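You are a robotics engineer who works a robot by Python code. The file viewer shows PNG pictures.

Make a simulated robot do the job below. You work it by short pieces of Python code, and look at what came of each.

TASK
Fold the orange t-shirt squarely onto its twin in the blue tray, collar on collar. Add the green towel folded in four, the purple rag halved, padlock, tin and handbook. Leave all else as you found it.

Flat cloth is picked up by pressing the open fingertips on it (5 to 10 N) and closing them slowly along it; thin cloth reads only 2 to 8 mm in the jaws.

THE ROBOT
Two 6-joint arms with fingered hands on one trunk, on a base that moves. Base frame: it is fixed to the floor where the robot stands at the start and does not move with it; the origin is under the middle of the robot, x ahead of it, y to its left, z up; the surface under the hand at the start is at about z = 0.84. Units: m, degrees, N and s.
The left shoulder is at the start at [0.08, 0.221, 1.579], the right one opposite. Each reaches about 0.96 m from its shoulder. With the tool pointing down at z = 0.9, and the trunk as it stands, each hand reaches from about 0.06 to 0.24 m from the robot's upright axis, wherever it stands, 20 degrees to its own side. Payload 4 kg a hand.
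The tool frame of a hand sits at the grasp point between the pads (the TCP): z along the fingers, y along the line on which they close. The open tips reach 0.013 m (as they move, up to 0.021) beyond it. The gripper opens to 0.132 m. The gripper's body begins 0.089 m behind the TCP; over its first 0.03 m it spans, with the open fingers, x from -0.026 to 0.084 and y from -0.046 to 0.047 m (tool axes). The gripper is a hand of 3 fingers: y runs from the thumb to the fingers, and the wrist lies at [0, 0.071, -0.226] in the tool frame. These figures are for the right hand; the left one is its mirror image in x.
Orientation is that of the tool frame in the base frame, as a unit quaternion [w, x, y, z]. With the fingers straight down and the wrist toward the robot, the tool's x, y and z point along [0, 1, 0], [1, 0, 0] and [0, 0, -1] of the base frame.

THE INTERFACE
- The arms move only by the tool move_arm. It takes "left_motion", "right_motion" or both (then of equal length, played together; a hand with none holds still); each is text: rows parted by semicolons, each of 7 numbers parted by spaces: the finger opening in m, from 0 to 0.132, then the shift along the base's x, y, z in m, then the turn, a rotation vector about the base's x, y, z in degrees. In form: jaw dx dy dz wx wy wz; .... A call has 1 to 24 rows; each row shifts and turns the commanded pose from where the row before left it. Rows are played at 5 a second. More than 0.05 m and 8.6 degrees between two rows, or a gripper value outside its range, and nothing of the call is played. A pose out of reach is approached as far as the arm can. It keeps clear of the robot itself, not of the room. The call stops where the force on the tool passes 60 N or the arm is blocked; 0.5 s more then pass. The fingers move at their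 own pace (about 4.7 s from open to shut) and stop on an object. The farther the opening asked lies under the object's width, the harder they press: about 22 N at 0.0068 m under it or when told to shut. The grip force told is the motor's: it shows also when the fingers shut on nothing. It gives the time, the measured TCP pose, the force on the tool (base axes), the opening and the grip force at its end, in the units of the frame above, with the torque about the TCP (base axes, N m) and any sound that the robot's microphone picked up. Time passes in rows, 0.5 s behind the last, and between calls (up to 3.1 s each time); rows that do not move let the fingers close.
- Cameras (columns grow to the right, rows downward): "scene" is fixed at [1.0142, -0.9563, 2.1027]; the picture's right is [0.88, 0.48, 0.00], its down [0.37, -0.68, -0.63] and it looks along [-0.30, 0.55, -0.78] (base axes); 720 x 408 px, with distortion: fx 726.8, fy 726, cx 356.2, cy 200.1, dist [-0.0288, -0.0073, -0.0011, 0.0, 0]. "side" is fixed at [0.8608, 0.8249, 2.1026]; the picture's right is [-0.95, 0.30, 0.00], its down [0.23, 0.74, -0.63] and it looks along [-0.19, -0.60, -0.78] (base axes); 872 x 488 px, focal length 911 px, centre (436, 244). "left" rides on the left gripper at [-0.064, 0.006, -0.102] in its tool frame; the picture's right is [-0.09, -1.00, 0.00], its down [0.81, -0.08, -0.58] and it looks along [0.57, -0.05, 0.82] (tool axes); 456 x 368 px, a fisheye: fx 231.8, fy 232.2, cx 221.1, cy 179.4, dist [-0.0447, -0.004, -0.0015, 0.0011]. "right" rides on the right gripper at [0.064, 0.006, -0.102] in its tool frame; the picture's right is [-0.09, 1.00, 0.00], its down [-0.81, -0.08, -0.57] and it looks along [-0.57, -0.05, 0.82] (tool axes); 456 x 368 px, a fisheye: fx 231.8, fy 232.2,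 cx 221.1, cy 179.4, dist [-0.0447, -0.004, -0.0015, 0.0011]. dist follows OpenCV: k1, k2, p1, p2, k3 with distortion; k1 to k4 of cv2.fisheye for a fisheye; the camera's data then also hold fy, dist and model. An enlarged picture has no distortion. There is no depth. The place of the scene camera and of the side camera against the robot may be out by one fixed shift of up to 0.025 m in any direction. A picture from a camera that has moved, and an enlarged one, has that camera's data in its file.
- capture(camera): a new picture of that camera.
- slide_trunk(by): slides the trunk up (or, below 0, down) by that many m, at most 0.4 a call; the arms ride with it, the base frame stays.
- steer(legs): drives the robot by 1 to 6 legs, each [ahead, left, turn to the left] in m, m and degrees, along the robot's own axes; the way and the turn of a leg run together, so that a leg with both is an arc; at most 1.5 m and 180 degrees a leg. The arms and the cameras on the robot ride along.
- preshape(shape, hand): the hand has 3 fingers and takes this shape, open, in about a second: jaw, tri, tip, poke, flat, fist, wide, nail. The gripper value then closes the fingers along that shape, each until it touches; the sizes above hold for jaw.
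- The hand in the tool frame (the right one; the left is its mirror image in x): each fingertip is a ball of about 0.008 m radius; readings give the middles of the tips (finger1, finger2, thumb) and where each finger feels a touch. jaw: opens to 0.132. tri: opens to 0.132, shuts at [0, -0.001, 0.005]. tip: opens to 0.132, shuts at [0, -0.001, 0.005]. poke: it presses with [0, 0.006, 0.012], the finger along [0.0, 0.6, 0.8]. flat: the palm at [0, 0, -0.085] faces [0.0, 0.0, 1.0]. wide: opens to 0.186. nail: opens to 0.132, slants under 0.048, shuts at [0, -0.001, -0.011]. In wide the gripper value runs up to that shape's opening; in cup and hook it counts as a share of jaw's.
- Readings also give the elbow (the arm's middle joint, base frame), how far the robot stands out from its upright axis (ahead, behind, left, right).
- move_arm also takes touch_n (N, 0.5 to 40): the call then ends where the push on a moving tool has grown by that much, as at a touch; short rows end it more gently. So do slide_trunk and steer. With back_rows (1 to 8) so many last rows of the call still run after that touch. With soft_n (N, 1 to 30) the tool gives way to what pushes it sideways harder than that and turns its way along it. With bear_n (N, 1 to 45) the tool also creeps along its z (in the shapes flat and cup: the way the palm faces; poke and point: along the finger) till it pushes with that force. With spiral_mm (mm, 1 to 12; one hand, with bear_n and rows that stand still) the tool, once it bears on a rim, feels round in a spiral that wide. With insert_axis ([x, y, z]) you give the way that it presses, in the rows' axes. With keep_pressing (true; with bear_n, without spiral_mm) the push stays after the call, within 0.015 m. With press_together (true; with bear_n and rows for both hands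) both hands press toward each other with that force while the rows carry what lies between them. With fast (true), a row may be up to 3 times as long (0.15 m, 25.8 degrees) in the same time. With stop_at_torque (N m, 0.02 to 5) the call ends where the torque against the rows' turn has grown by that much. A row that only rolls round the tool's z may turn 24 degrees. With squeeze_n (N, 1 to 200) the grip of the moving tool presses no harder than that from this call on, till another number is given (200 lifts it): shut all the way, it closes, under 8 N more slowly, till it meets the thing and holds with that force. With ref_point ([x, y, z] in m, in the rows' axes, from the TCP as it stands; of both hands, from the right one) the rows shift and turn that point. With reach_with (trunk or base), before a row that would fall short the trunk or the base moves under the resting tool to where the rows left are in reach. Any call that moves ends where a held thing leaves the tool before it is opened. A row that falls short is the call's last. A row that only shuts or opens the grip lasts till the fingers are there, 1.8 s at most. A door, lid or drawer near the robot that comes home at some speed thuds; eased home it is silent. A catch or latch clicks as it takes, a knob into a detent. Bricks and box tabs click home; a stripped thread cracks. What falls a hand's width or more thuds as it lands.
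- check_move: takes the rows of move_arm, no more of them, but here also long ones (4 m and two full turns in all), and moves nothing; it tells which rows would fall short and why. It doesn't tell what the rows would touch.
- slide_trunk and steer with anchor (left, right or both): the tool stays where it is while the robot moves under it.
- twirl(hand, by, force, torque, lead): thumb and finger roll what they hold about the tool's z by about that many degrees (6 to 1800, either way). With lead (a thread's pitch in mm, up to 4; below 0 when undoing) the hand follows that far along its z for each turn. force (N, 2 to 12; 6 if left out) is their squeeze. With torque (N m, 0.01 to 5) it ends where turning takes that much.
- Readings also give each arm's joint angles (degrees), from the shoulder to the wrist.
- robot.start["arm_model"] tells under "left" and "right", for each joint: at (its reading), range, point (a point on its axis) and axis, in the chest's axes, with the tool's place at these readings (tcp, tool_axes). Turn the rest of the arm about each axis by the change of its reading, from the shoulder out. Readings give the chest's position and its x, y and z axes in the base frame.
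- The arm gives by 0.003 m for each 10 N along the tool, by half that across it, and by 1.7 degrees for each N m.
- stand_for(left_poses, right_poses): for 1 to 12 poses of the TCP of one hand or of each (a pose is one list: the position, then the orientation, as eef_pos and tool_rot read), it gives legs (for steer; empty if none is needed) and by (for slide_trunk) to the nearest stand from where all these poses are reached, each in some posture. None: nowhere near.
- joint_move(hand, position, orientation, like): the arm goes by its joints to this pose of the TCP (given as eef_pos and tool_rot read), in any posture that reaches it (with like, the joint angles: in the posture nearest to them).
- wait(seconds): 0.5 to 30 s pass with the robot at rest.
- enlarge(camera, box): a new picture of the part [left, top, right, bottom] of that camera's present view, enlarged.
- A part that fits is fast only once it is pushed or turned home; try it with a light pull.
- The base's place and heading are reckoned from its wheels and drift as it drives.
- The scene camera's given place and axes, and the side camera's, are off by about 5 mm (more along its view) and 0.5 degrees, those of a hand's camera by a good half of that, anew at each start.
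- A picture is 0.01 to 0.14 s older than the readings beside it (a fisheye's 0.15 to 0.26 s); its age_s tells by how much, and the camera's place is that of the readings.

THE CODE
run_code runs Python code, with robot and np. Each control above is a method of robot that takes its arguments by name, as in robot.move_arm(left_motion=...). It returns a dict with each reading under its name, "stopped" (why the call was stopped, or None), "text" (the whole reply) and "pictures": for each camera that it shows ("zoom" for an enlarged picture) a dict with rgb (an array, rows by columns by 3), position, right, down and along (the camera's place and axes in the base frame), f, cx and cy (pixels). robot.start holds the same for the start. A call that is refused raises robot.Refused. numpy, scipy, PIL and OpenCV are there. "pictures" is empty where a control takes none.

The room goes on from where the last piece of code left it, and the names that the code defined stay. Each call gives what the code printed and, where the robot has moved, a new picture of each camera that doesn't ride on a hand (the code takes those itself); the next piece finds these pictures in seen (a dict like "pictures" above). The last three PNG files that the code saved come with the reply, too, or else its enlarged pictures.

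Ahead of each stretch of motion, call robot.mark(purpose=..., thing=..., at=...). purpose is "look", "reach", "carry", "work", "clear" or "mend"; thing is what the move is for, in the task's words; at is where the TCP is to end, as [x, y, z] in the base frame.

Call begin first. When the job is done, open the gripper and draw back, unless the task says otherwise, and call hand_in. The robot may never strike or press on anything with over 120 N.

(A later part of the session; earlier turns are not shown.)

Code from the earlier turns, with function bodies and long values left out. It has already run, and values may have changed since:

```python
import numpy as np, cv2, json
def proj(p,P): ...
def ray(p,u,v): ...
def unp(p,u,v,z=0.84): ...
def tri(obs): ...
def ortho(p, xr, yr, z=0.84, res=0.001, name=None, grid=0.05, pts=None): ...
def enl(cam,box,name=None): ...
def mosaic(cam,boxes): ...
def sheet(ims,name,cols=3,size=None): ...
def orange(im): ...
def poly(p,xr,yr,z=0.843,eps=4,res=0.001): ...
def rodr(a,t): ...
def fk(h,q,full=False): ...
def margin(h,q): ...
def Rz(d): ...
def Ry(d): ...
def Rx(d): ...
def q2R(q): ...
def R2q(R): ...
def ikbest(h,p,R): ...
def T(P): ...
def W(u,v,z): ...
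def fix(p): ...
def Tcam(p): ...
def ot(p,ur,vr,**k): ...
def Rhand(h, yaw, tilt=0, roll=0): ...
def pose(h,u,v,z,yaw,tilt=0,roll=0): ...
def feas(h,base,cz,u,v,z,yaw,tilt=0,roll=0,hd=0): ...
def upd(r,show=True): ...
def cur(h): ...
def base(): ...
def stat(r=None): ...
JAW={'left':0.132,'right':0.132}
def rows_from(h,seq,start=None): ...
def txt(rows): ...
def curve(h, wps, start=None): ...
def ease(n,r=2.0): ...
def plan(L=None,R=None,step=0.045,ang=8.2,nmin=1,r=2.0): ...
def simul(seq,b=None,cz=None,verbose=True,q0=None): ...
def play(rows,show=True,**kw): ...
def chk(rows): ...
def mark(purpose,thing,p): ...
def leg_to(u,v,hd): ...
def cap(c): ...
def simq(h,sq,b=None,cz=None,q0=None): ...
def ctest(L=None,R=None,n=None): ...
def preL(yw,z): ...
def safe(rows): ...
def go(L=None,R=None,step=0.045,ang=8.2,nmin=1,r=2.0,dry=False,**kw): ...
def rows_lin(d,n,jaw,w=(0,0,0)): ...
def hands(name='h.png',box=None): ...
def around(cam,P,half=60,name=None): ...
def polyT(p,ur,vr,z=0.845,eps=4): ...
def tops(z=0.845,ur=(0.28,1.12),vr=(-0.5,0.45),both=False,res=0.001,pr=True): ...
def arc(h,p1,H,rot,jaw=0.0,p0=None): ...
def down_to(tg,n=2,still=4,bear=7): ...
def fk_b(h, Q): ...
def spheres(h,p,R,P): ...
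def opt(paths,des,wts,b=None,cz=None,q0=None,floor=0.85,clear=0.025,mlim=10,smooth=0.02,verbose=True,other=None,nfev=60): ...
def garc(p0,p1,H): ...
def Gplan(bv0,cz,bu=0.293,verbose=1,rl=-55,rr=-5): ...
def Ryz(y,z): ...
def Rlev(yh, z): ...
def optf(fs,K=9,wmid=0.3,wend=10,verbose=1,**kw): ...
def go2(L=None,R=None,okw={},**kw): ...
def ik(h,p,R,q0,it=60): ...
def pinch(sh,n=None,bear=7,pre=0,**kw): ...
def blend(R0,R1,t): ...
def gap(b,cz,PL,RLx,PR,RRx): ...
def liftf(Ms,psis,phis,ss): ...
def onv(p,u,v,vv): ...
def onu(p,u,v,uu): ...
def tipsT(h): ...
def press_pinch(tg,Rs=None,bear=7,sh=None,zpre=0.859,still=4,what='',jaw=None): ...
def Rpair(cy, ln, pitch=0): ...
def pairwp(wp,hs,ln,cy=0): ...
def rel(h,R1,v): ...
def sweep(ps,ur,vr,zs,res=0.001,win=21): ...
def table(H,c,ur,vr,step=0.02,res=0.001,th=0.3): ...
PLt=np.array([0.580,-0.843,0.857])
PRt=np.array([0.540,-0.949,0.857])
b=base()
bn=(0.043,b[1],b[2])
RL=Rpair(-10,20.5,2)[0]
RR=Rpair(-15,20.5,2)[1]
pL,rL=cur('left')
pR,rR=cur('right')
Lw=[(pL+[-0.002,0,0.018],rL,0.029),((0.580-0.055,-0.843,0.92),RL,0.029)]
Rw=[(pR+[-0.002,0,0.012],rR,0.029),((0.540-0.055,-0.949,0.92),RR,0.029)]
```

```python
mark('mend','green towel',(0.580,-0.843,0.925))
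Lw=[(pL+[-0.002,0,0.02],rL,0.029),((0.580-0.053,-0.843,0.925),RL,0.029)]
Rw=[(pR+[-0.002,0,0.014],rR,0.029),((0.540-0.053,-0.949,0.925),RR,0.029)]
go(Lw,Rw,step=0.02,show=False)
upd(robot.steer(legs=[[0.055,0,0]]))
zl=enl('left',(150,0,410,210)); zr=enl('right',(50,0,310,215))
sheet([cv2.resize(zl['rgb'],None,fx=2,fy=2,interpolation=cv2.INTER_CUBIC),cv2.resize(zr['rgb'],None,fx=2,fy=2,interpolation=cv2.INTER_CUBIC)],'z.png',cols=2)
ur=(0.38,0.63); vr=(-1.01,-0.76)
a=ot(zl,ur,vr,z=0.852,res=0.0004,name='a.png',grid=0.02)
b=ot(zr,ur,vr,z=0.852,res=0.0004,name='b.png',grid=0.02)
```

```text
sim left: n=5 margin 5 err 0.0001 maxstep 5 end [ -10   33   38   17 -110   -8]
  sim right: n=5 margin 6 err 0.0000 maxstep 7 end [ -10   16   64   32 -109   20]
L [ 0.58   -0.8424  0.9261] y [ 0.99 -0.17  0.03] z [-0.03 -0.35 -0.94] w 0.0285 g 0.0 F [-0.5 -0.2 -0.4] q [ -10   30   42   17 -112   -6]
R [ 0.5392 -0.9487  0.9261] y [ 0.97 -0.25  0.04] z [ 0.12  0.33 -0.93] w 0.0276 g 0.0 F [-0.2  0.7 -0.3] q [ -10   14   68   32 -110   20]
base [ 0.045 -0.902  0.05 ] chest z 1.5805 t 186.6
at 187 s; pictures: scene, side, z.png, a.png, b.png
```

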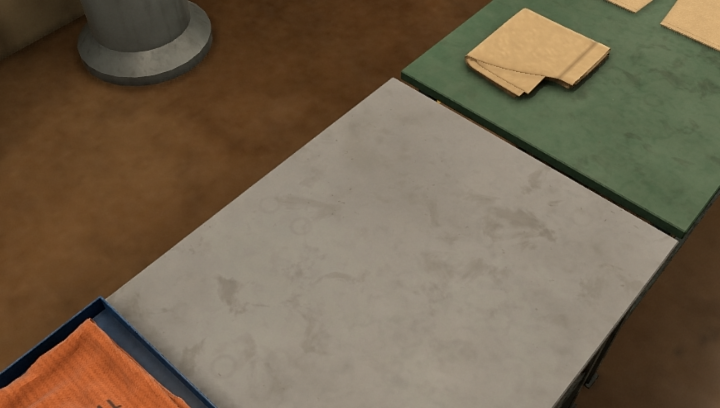

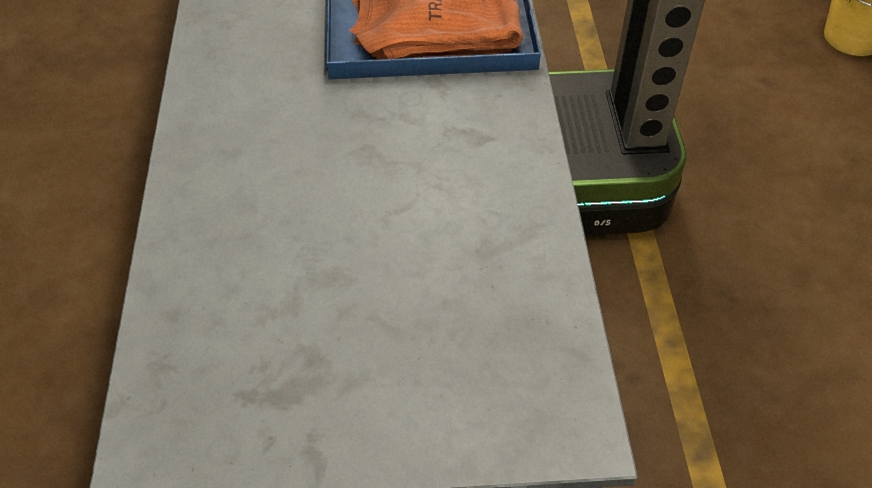

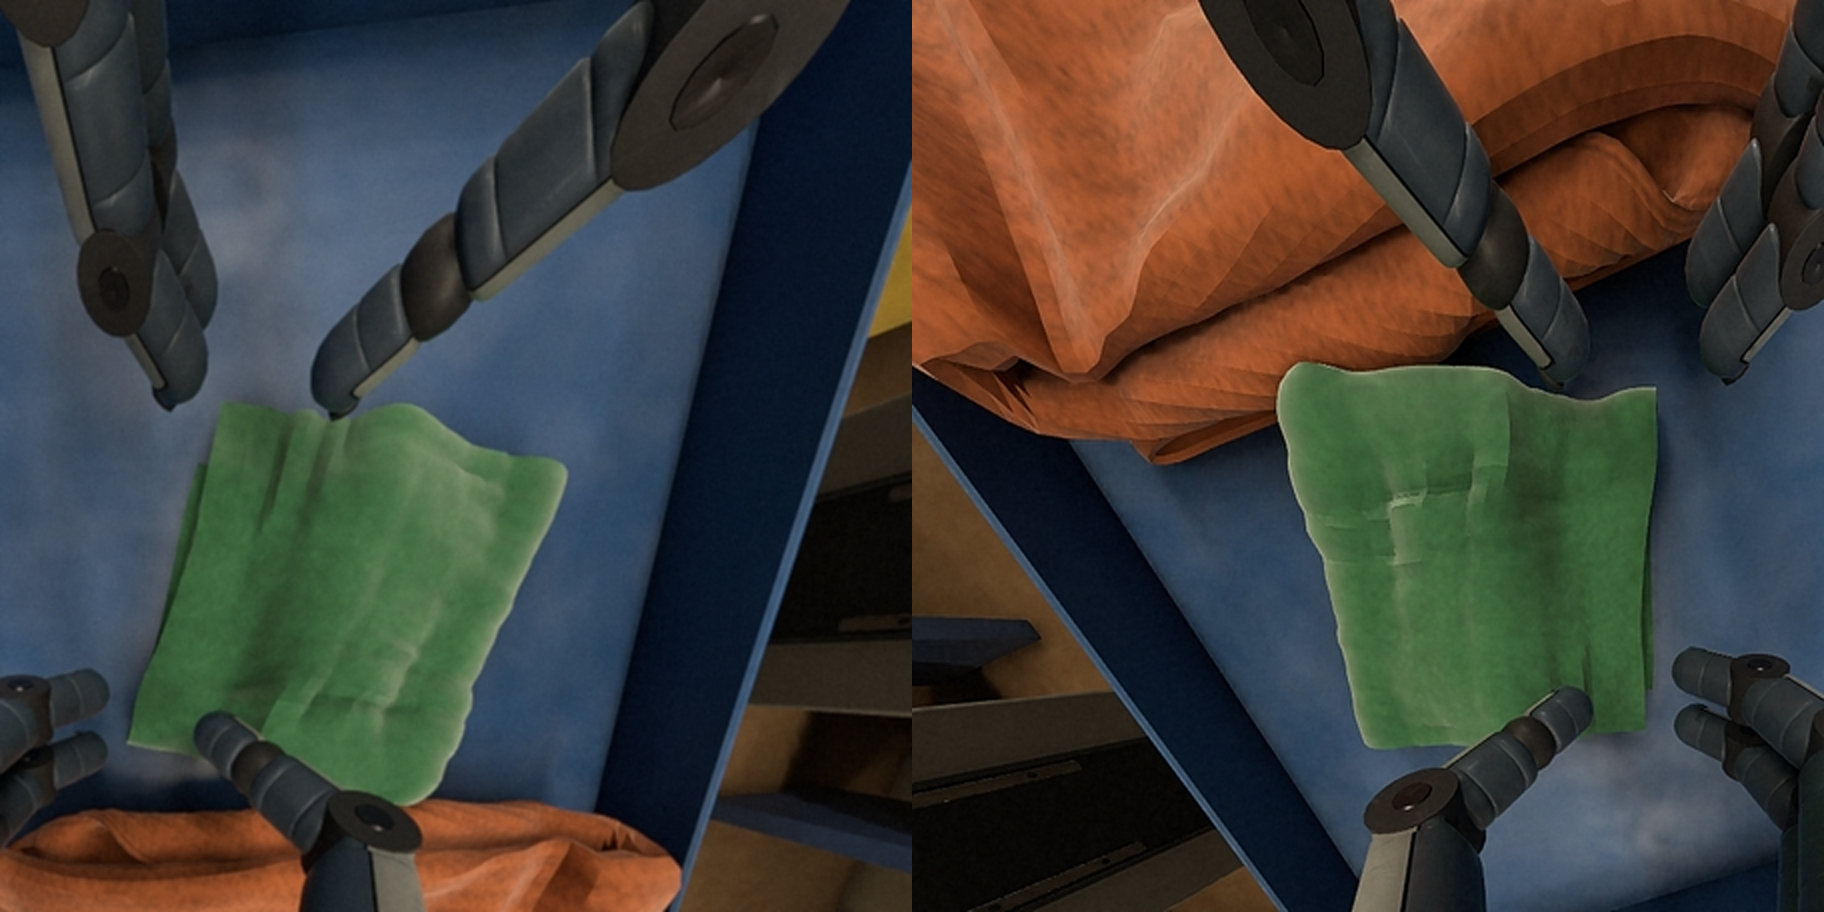

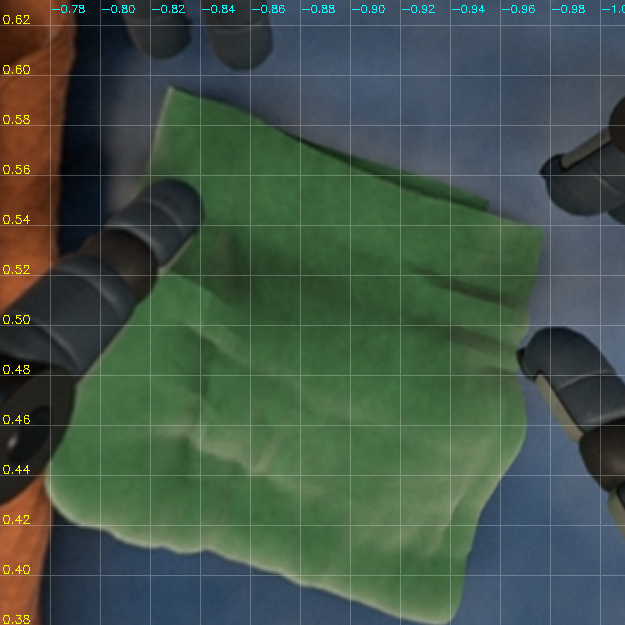

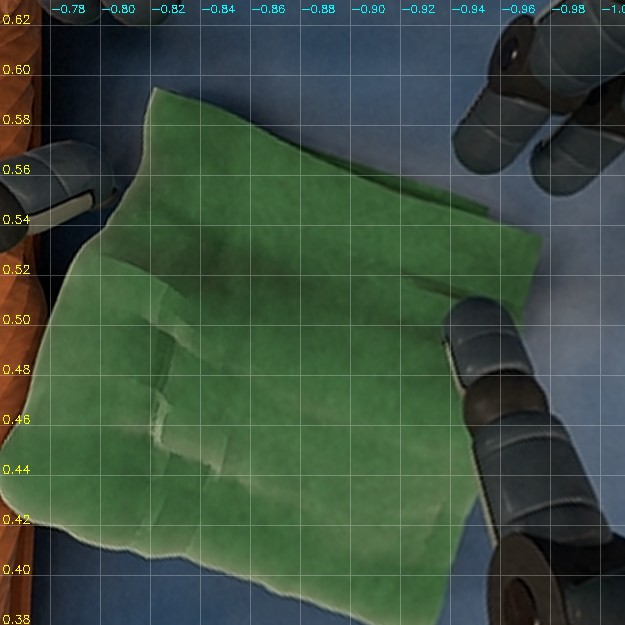

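```python
b=base()
PLt=np.array([0.5765,-0.839,0.857]); PRt=np.array([0.543,-0.932,0.857])
for cz in (1.54,1.53,1.52):
  for ll,lr in ((20.5,20.5),(22,22),(24,24),(22,25)):
    RL=Rpair(-10,ll,2)[0]; RR=Rpair(-15,lr,2)[1]; g=gap(b,cz,PLt,RL,PRt,RR)
    print(cz,ll,lr,g and (g[0],g[2]))
```

```text
1.54 20.5 20.5 (-0.001, {'left': (13, [-10, 37, 25, 16, -102, -11]), 'right': (12, [-12, 18, 57, 32, -103, 18])})
1.54 22 22 (0.005, {'left': (14, [-9, 38, 23, 16, -101, -12]), 'right': (12, [-11, 18, 57, 33, -103, 17])})
1.54 24 24 (0.013, {'left': (15, [-8, 40, 17, 17, -98, -15]), 'right': (13, [-10, 17, 57, 34, -102, 15])})
1.54 22 25 (0.011, {'left': (14, [-9, 38, 23, 16, -101, -12]), 'right': (13, [-10, 17, 57, 35, -102, 14])})
1.53 20.5 20.5 (-0.001, {'left': (9, [-10, 34, 32, 16, -106, -9]), 'right': (10, [-12, 17, 59, 32, -105, 20])})
1.53 22 22 (0.005, {'left': (10, [-9, 35, 31, 17, -105, -11]), 'right': (11, [-11, 17, 59, 33, -104, 18])})
1.53 24 24 (0.013, {'left': (11, [-8, 36, 28, 18, -104, -13]), 'right': (11, [-10, 17, 59, 34, -104, 16])})
1.53 22 25 (0.011, {'left': (10, [-9, 35, 31, 17, -105, -11]), 'right': (11, [-10, 17, 59, 35, -104, 16])})
1.52 20.5 20.5 (-0.001, {'left': (6, [-10, 32, 37, 16, -109, -8]), 'right': (9, [-12, 17, 62, 33, -106, 21])})
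1.52 22 22 (0.005, {'left': (6, [-9, 33, 36, 17, -109, -10]), 'right': (9, [-11, 16, 62, 34, -106, 19])})
1.52 24 24 (0.013, {'left': (7, [-8, 33, 35, 18, -108, -11]), 'right': (9, [-10, 16, 62, 35, -106, 18])})
1.52 22 25 (0.011, {'left': (6, [-9, 33, 36, 17, -109, -10]), 'right': (10, [-10, 16, 62, 35, -105, 17])})
at 187 s; pictures: none, as the robot has not moved
```

```python
RL=Rpair(-10,22.5,2)[0]; RR=Rpair(-15,24,2)[1]
mark('mend','green towel',(0.5765,-0.839,0.857))
upd(robot.slide_trunk(by=-0.045),False)
go([((0.5765,-0.839,0.861),RL,0.029)],[((0.543,-0.932,0.861),RR,0.029)],step=0.015)
r=play({h:rows_lin((0,0,0),4,JAW[h]) for h in('left','right')},bear_n=7)
zl=enl('left',(150,0,410,210)); zr=enl('right',(50,0,310,215))
sheet([cv2.resize(zl['rgb'],None,fx=2,fy=2,interpolation=cv2.INTER_CUBIC),cv2.resize(zr['rgb'],None,fx=2,fy=2,interpolation=cv2.INTER_CUBIC)],'z.png',cols=2)
print([l for l in r['text'].split('\n') if 'touch' in l or 'feel' in l])
```

```text
sim left: n=2 margin 8 err 0.0000 maxstep 8 end [  -9   35   29   17 -104  -11]
  sim right: n=2 margin 9 err 0.0000 maxstep 5 end [ -10   17   59   34 -104   16]
   > right_touch: [-, [-0.0162, 0.0225, 0.0151], -]
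L [ 0.5765 -0.8397  0.863 ] y [ 0.98 -0.17  0.03] z [-0.04 -0.38 -0.92] w 0.0285 g 0.1 F [-0.1 -0.5  5.9] q [  -9   33   35   17 -107  -10]
R [ 0.543  -0.9329  0.8632] y [ 0.97 -0.26  0.03] z [ 0.13  0.39 -0.91] w 0.0285 g 0.1 F [-1.2 -1.9  7.7] q [ -10   16   61   34 -105   17]
base [ 0.045 -0.902  0.05 ] chest z 1.5358 t 188.9
   > left_touch: [-, [0.0157, 0.0216, 0.0147], -]
L [ 0.5778 -0.8398  0.863 ] y [ 0.98 -0.17  0.03] z [-0.04 -0.38 -0.92] w 0.0288 g 0.1 F [-0.6 -1.1  8.6] q [  -9   33   34   17 -107  -10]
R [ 0.5441 -0.9327  0.8638] y [ 0.97 -0.26  0.03] z [ 0.13  0.39 -0.91] w 0.0276 g 0.3 F [ 0.2 -2.2  8.2] q [ -10   16   61   34 -105   17]
base [ 0.045 -0.902  0.05 ] chest z 1.5357 t 190.3
['left_touch: [-, [0.0157, 0.0216, 0.0147], -]']
at 190 s; pictures: scene, side, z.png
```

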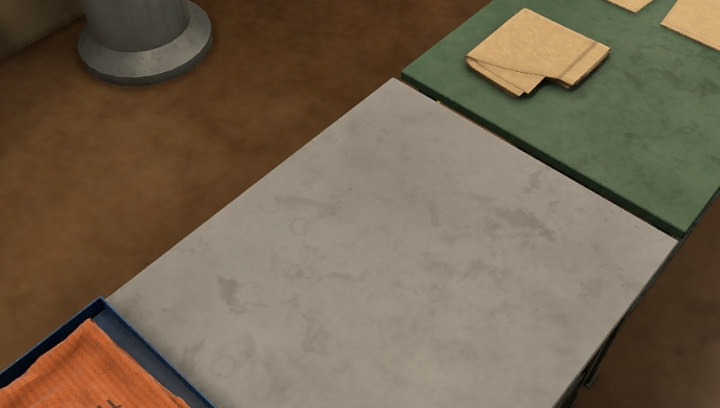

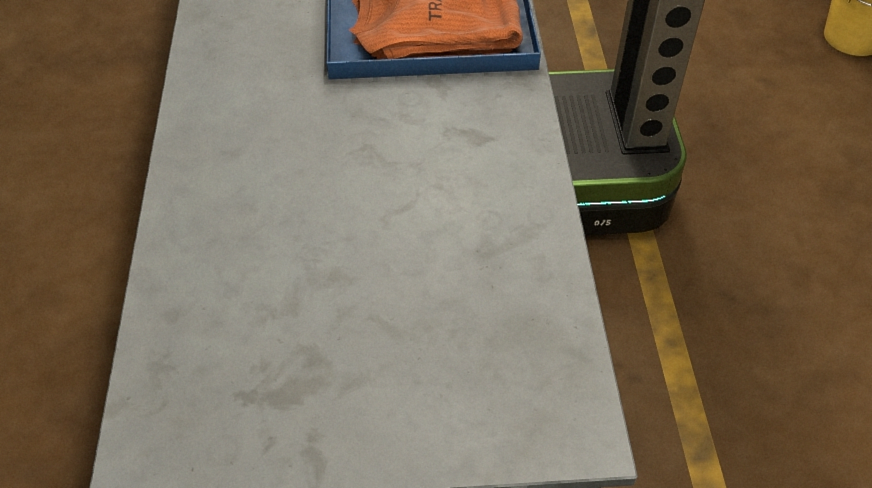

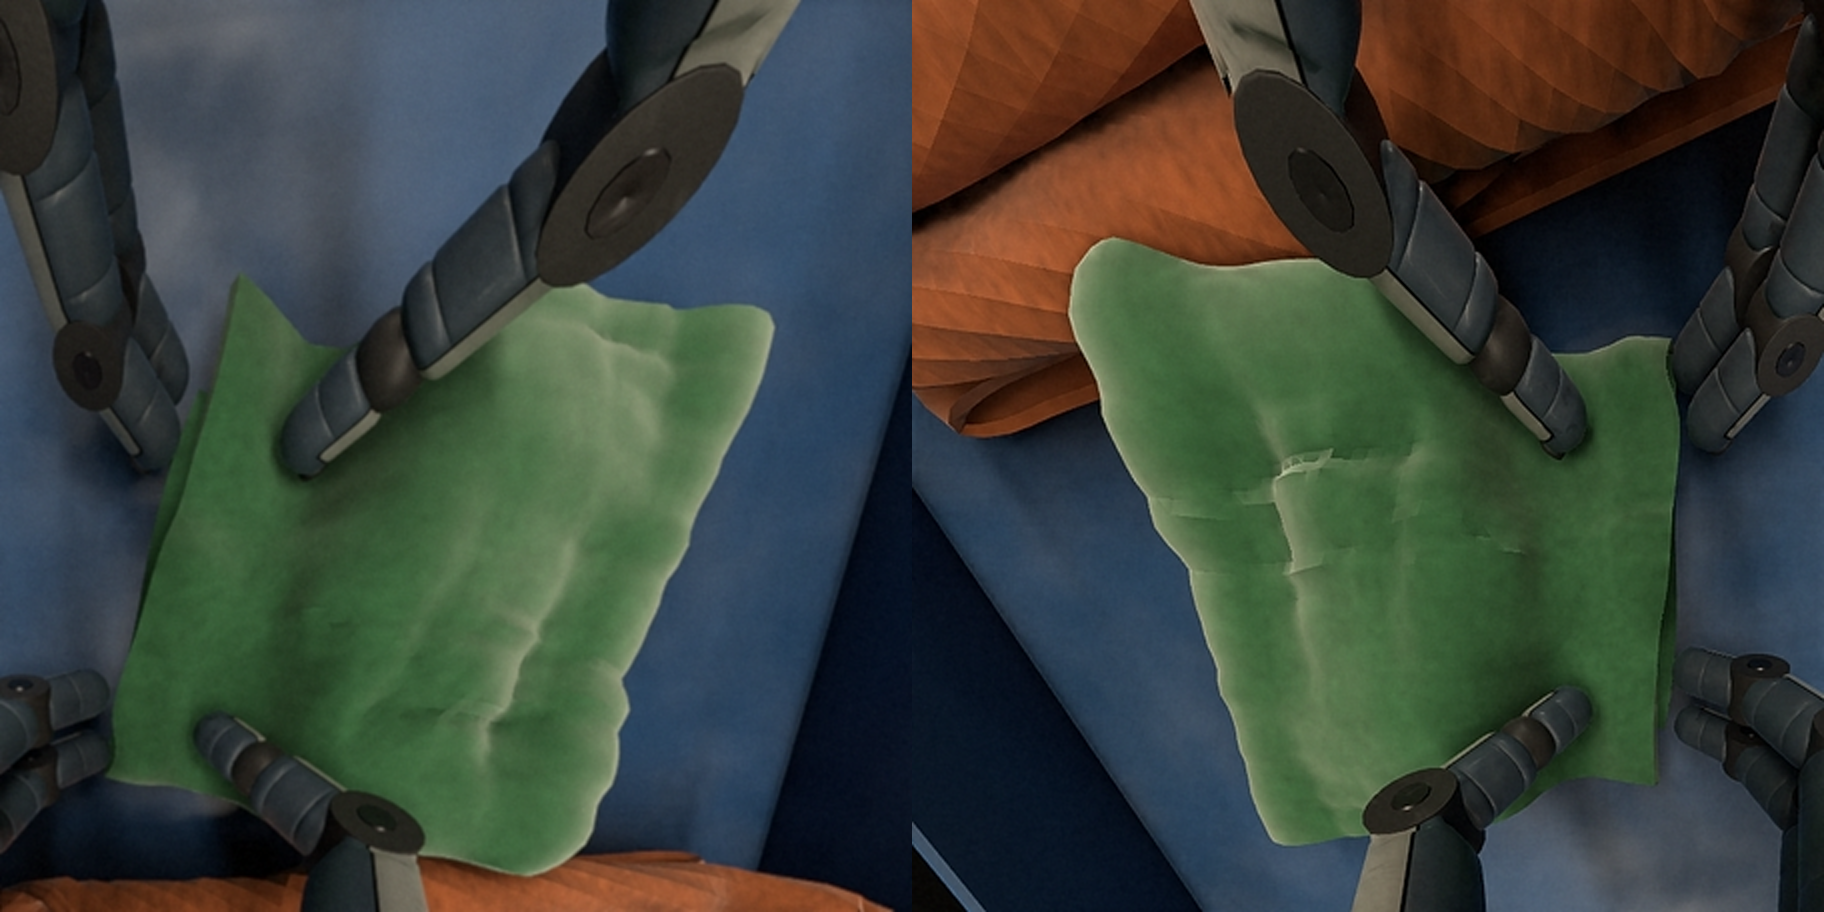

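```python
mark('mend','green towel',(0.569,-0.838,0.863))
r=pinch({'left':(-0.008,0.0015),'right':(-0.008,0.002)},bear=5)
zl=enl('left',(150,0,410,210)); zr=enl('right',(50,0,310,215))
sheet([cv2.resize(zl['rgb'],None,fx=2,fy=2,interpolation=cv2.INTER_CUBIC),cv2.resize(zr['rgb'],None,fx=2,fy=2,interpolation=cv2.INTER_CUBIC)],'z.png',cols=2)
```

```text
> left_touch: [-, [0.0157, 0.008, 0.0119], -]
   > right_touch: [-, [-0.0158, 0.0057, 0.0124], -]
L [ 0.57   -0.8384  0.8611] y [ 0.98 -0.17  0.04] z [-0.03 -0.38 -0.92] w 0.0139 g 22.4 F [ 1.6 -0.7  5.8] q [  -9   30   39   17 -108  -10]
R [ 0.5371 -0.9299  0.8607] y [ 0.97 -0.26  0.04] z [ 0.14  0.38 -0.91] w 0.0112 g 22.1 F [ 0.5 -1.5  5.9] q [ -11   14   63   34 -104   17]
base [ 0.045 -0.902  0.05 ] chest z 1.5357 t 192.3
at 192 s; pictures: scene, side, z.png
```

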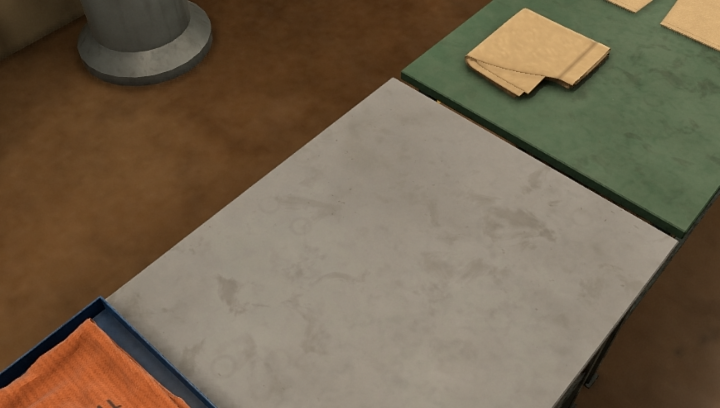

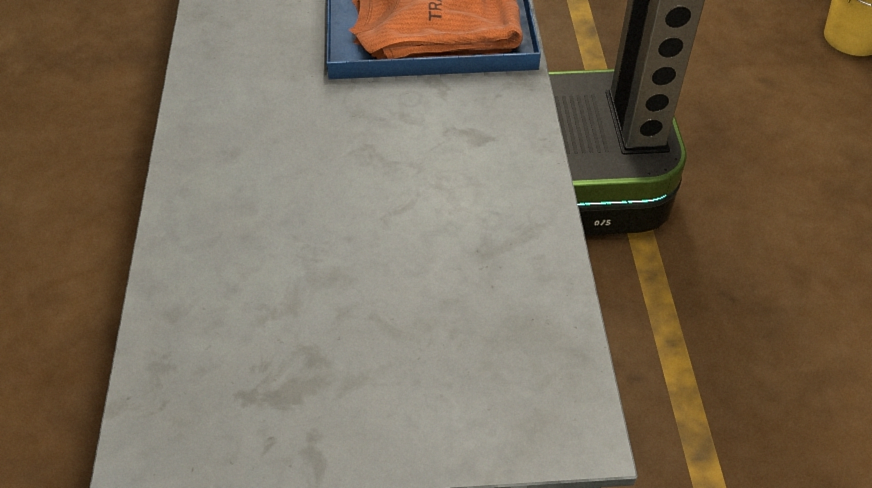

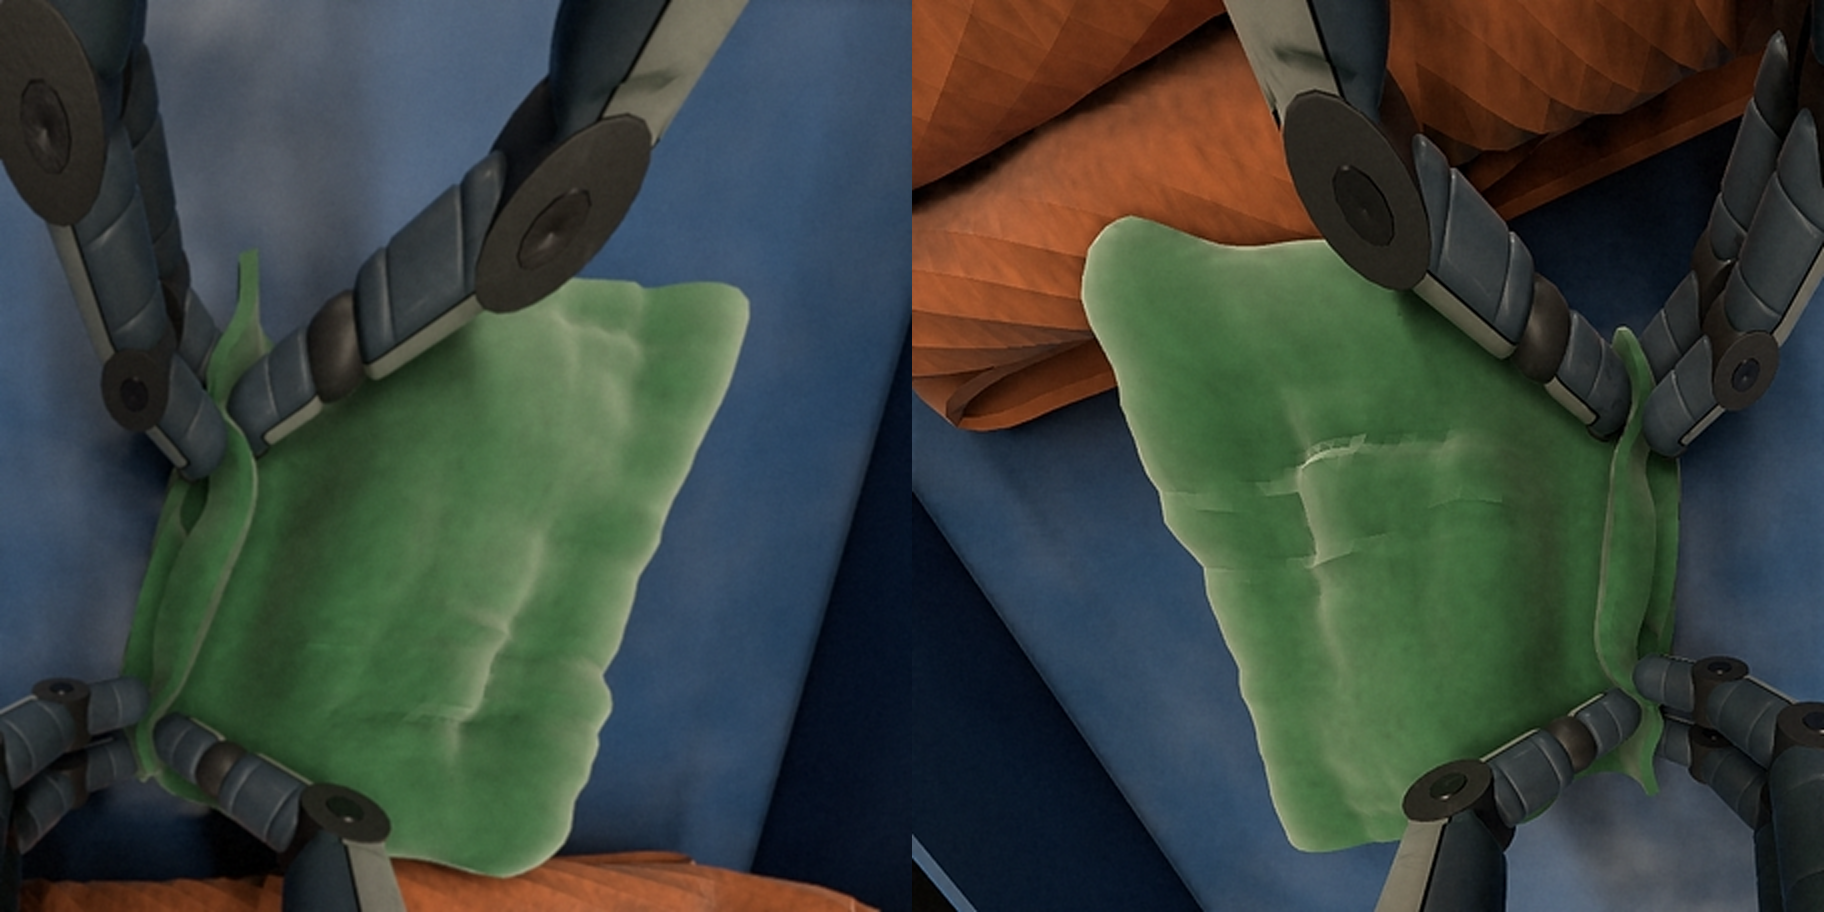

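```python
mark('mend','green towel',(0.57,-0.838,0.906))
upd(robot.slide_trunk(by=0.045))
def zz(name='z.png',bl=(150,0,410,210),br=(50,0,310,215)):
    global zl,zr
    zl=enl('left',bl); zr=enl('right',br)
    sheet([cv2.resize(zl['rgb'],None,fx=2,fy=2,interpolation=cv2.INTER_CUBIC),cv2.resize(zr['rgb'],None,fx=2,fy=2,interpolation=cv2.INTER_CUBIC)],name,cols=2)
zz()
```

```text
L [ 0.5692 -0.8378  0.9038] y [ 0.98 -0.17  0.03] z [-0.04 -0.38 -0.92] w 0.009 g 9.9 F [-0.2 -0.5 -0.5] q [  -9   30   39   17 -108  -10]
R [ 0.5369 -0.9295  0.9029] y [ 0.97 -0.26  0.04] z [ 0.14  0.38 -0.91] w 0.0071 g 9.9 F [-1.1  1.5 -0.4] q [ -11   14   62   34 -104   17]
base [ 0.045 -0.902  0.05 ] chest z 1.5806 t 193.6
at 194 s; pictures: scene, side, z.png
```

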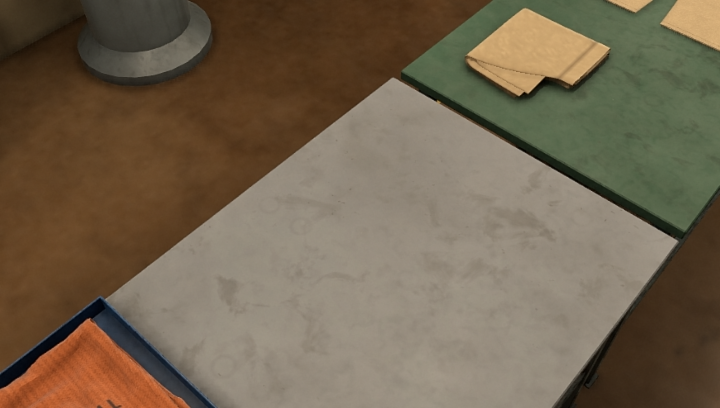

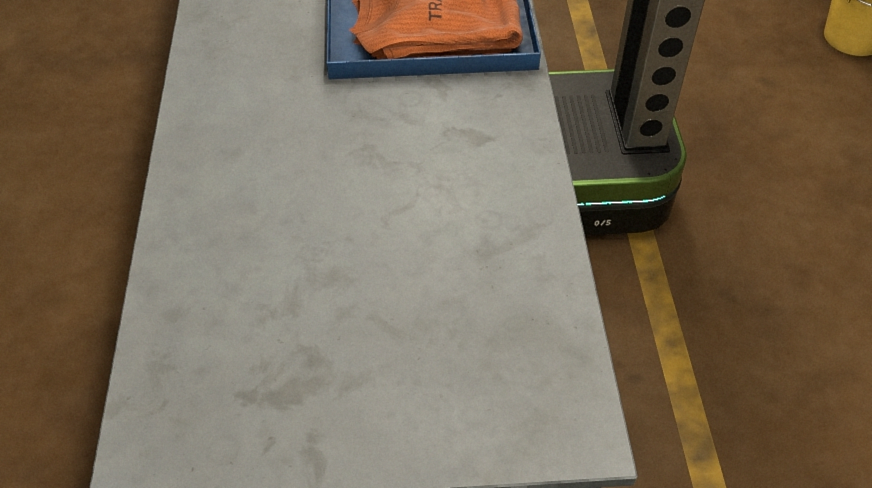

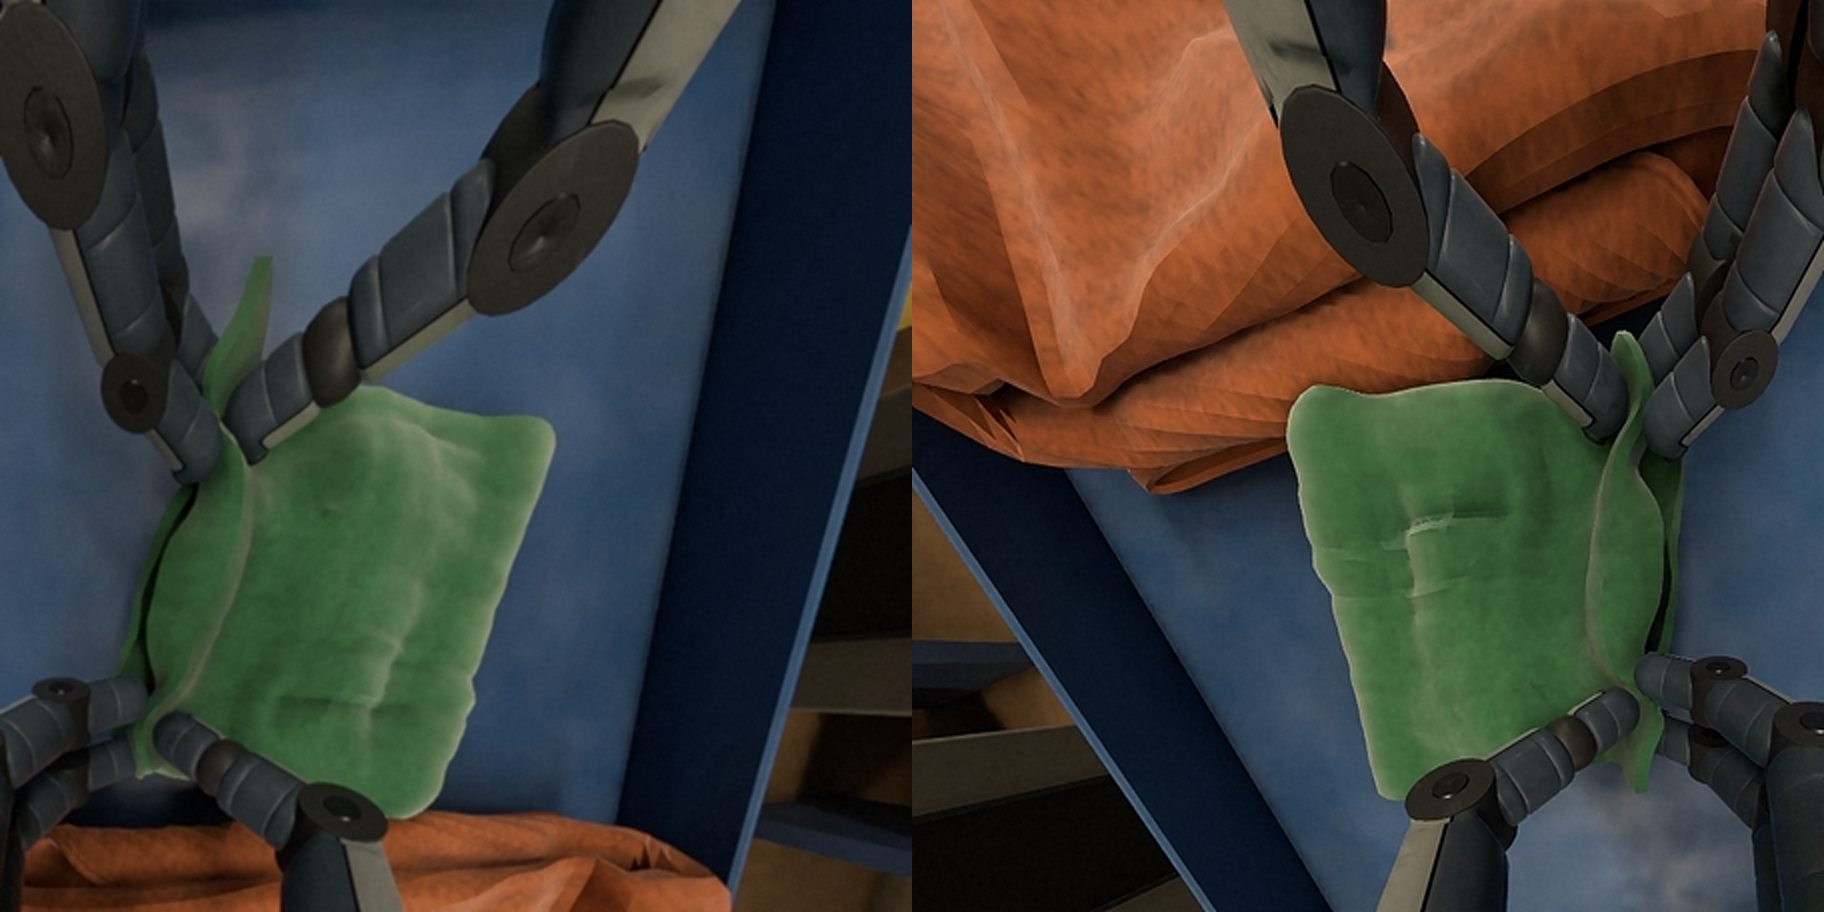

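```python
zz('z.png',(150,60,250,200),(205,50,305,200))
Z1=(zl,zr)
a1=ot(zl,(0.50,0.61),(-0.98,-0.80),z=0.885,res=0.0002,grid=0.01,name='a.png')
a2=ot(zr,(0.50,0.61),(-0.98,-0.80),z=0.885,res=0.0002,grid=0.01,name='b.png')
```

```text
at 194 s; pictures: z.png, a.png, b.png
```

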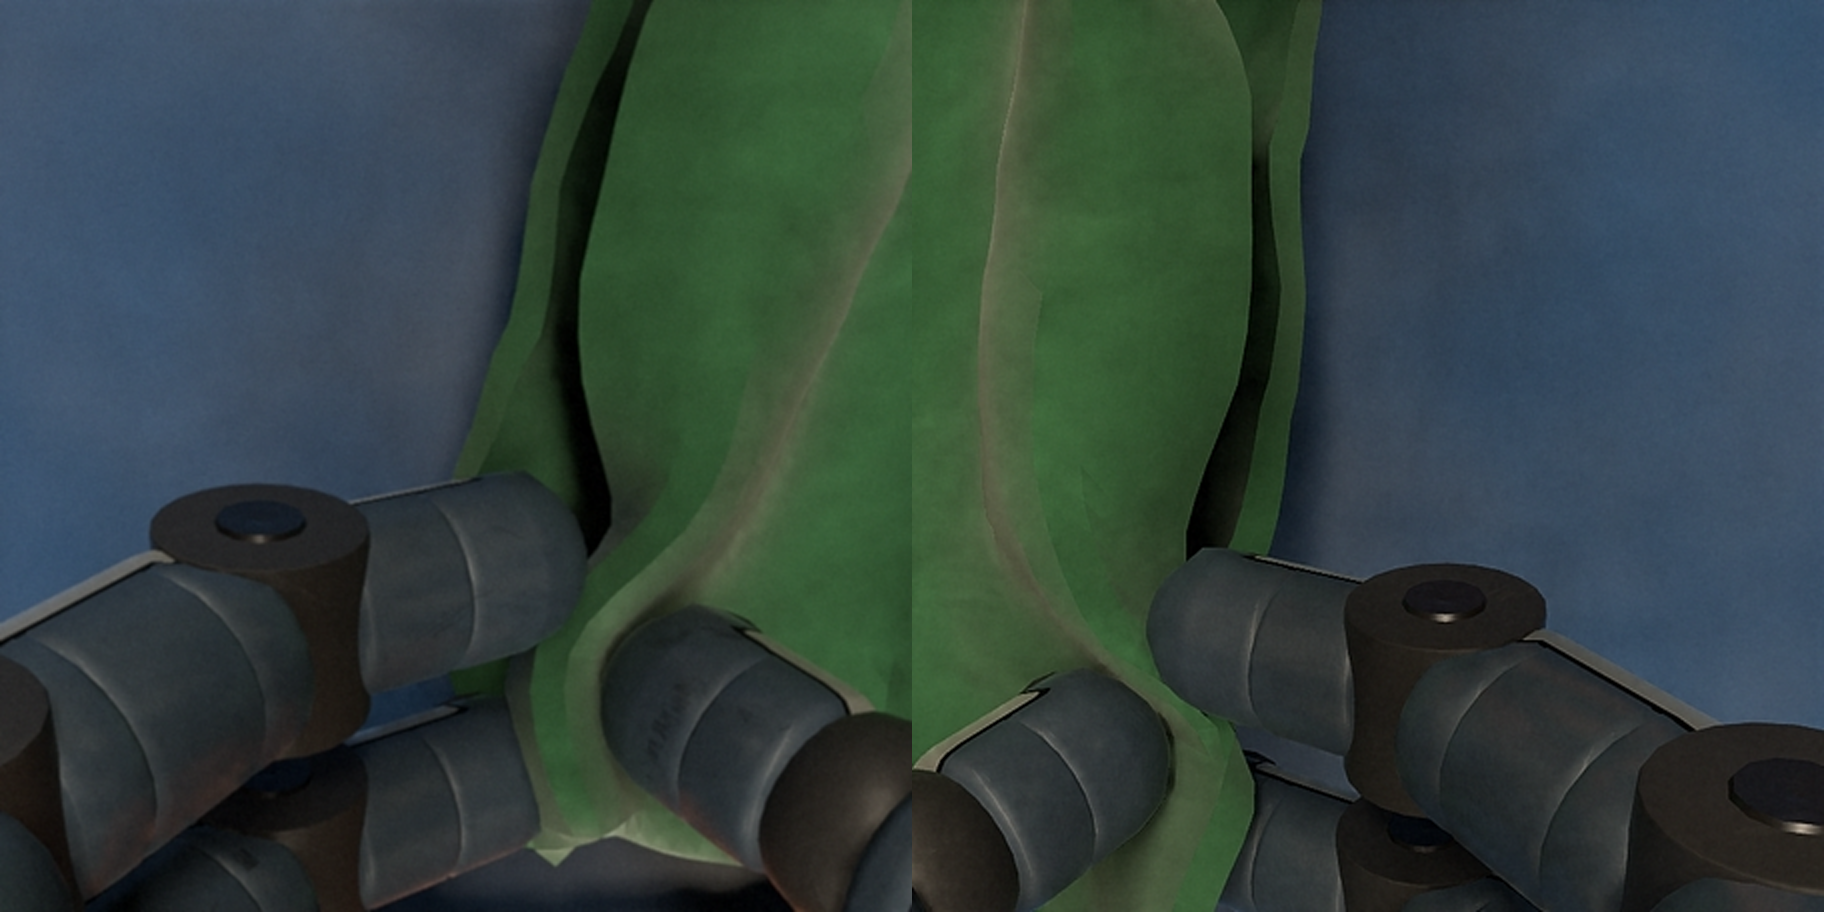

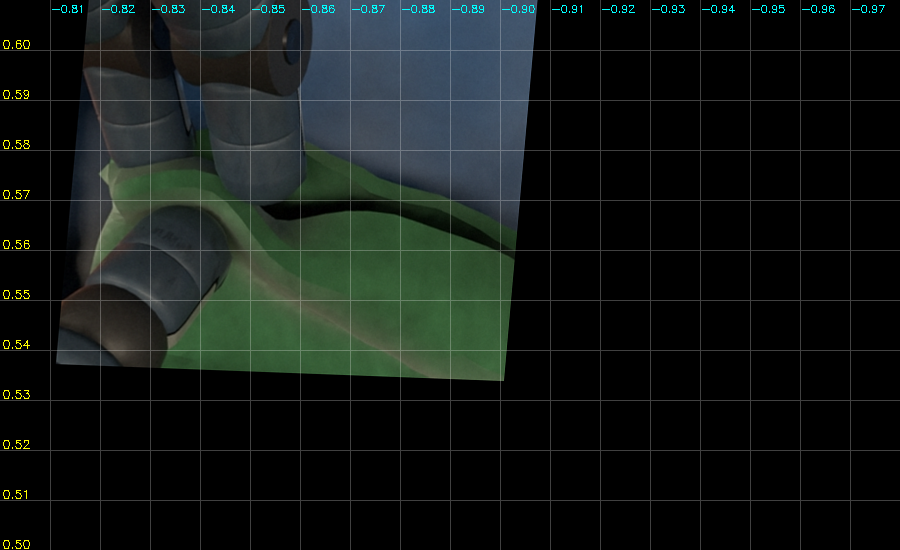

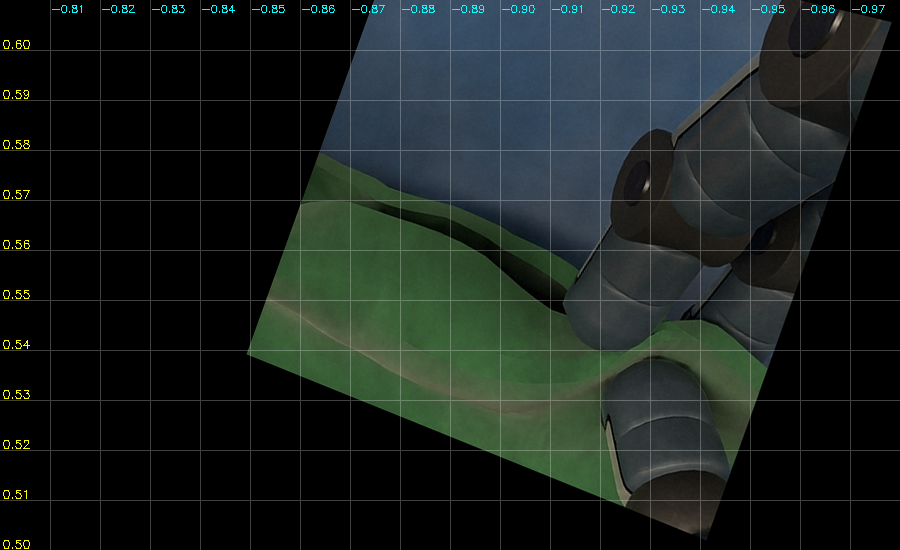

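```python
pR,rR=cur('right')
RR=Rpair(-15,18,5)[1]
mark('mend','green towel',(0.534,-0.926,0.912))
b=base(); print(gap(b,1.5806,*cur('left'),(0.534,-0.926,0.912),rR)[0], gap(b,1.5806,*cur('left'),(0.522,-0.920,0.86),RR))
rows=np.vstack([rows_lin((0,0,0.0),2,[0.02,0.034]),rows_lin((0,0,0.012),3,0.034)])
play({'right':rows})
zz()
ur=(0.44,0.62); vr=(-0.99,-0.80)
a=ot(zl,ur,vr,z=0.865,res=0.0003,name='a.png',grid=0.01)
b=ot(zr,ur,vr,z=0.865,res=0.0003,name='b.png',grid=0.01)
```

```text
0.008 (0.022, (np.int64(10), np.int64(10)), {'left': (9, [-9, 33, 33, 17, -106, -11]), 'right': (20, [-16, 16, 54, 30, -95, 19])})
L [ 0.5688 -0.838   0.9041] y [ 0.98 -0.17  0.03] z [-0.04 -0.38 -0.92] w 0.0071 g 9.7 F [-0.2 -0.4 -0.4] q [  -9   30   39   17 -108  -10]
R [ 0.5357 -0.9293  0.9157] y [ 0.97 -0.26  0.04] z [ 0.14  0.38 -0.91] w 0.0335 g 0.0 F [-0.9  0.3 -0.4] q [ -11   14   66   35 -106   19]
base [ 0.045 -0.902  0.05 ] chest z 1.5806 t 196.2
at 196 s; pictures: scene, side, z.png, a.png, b.png
```

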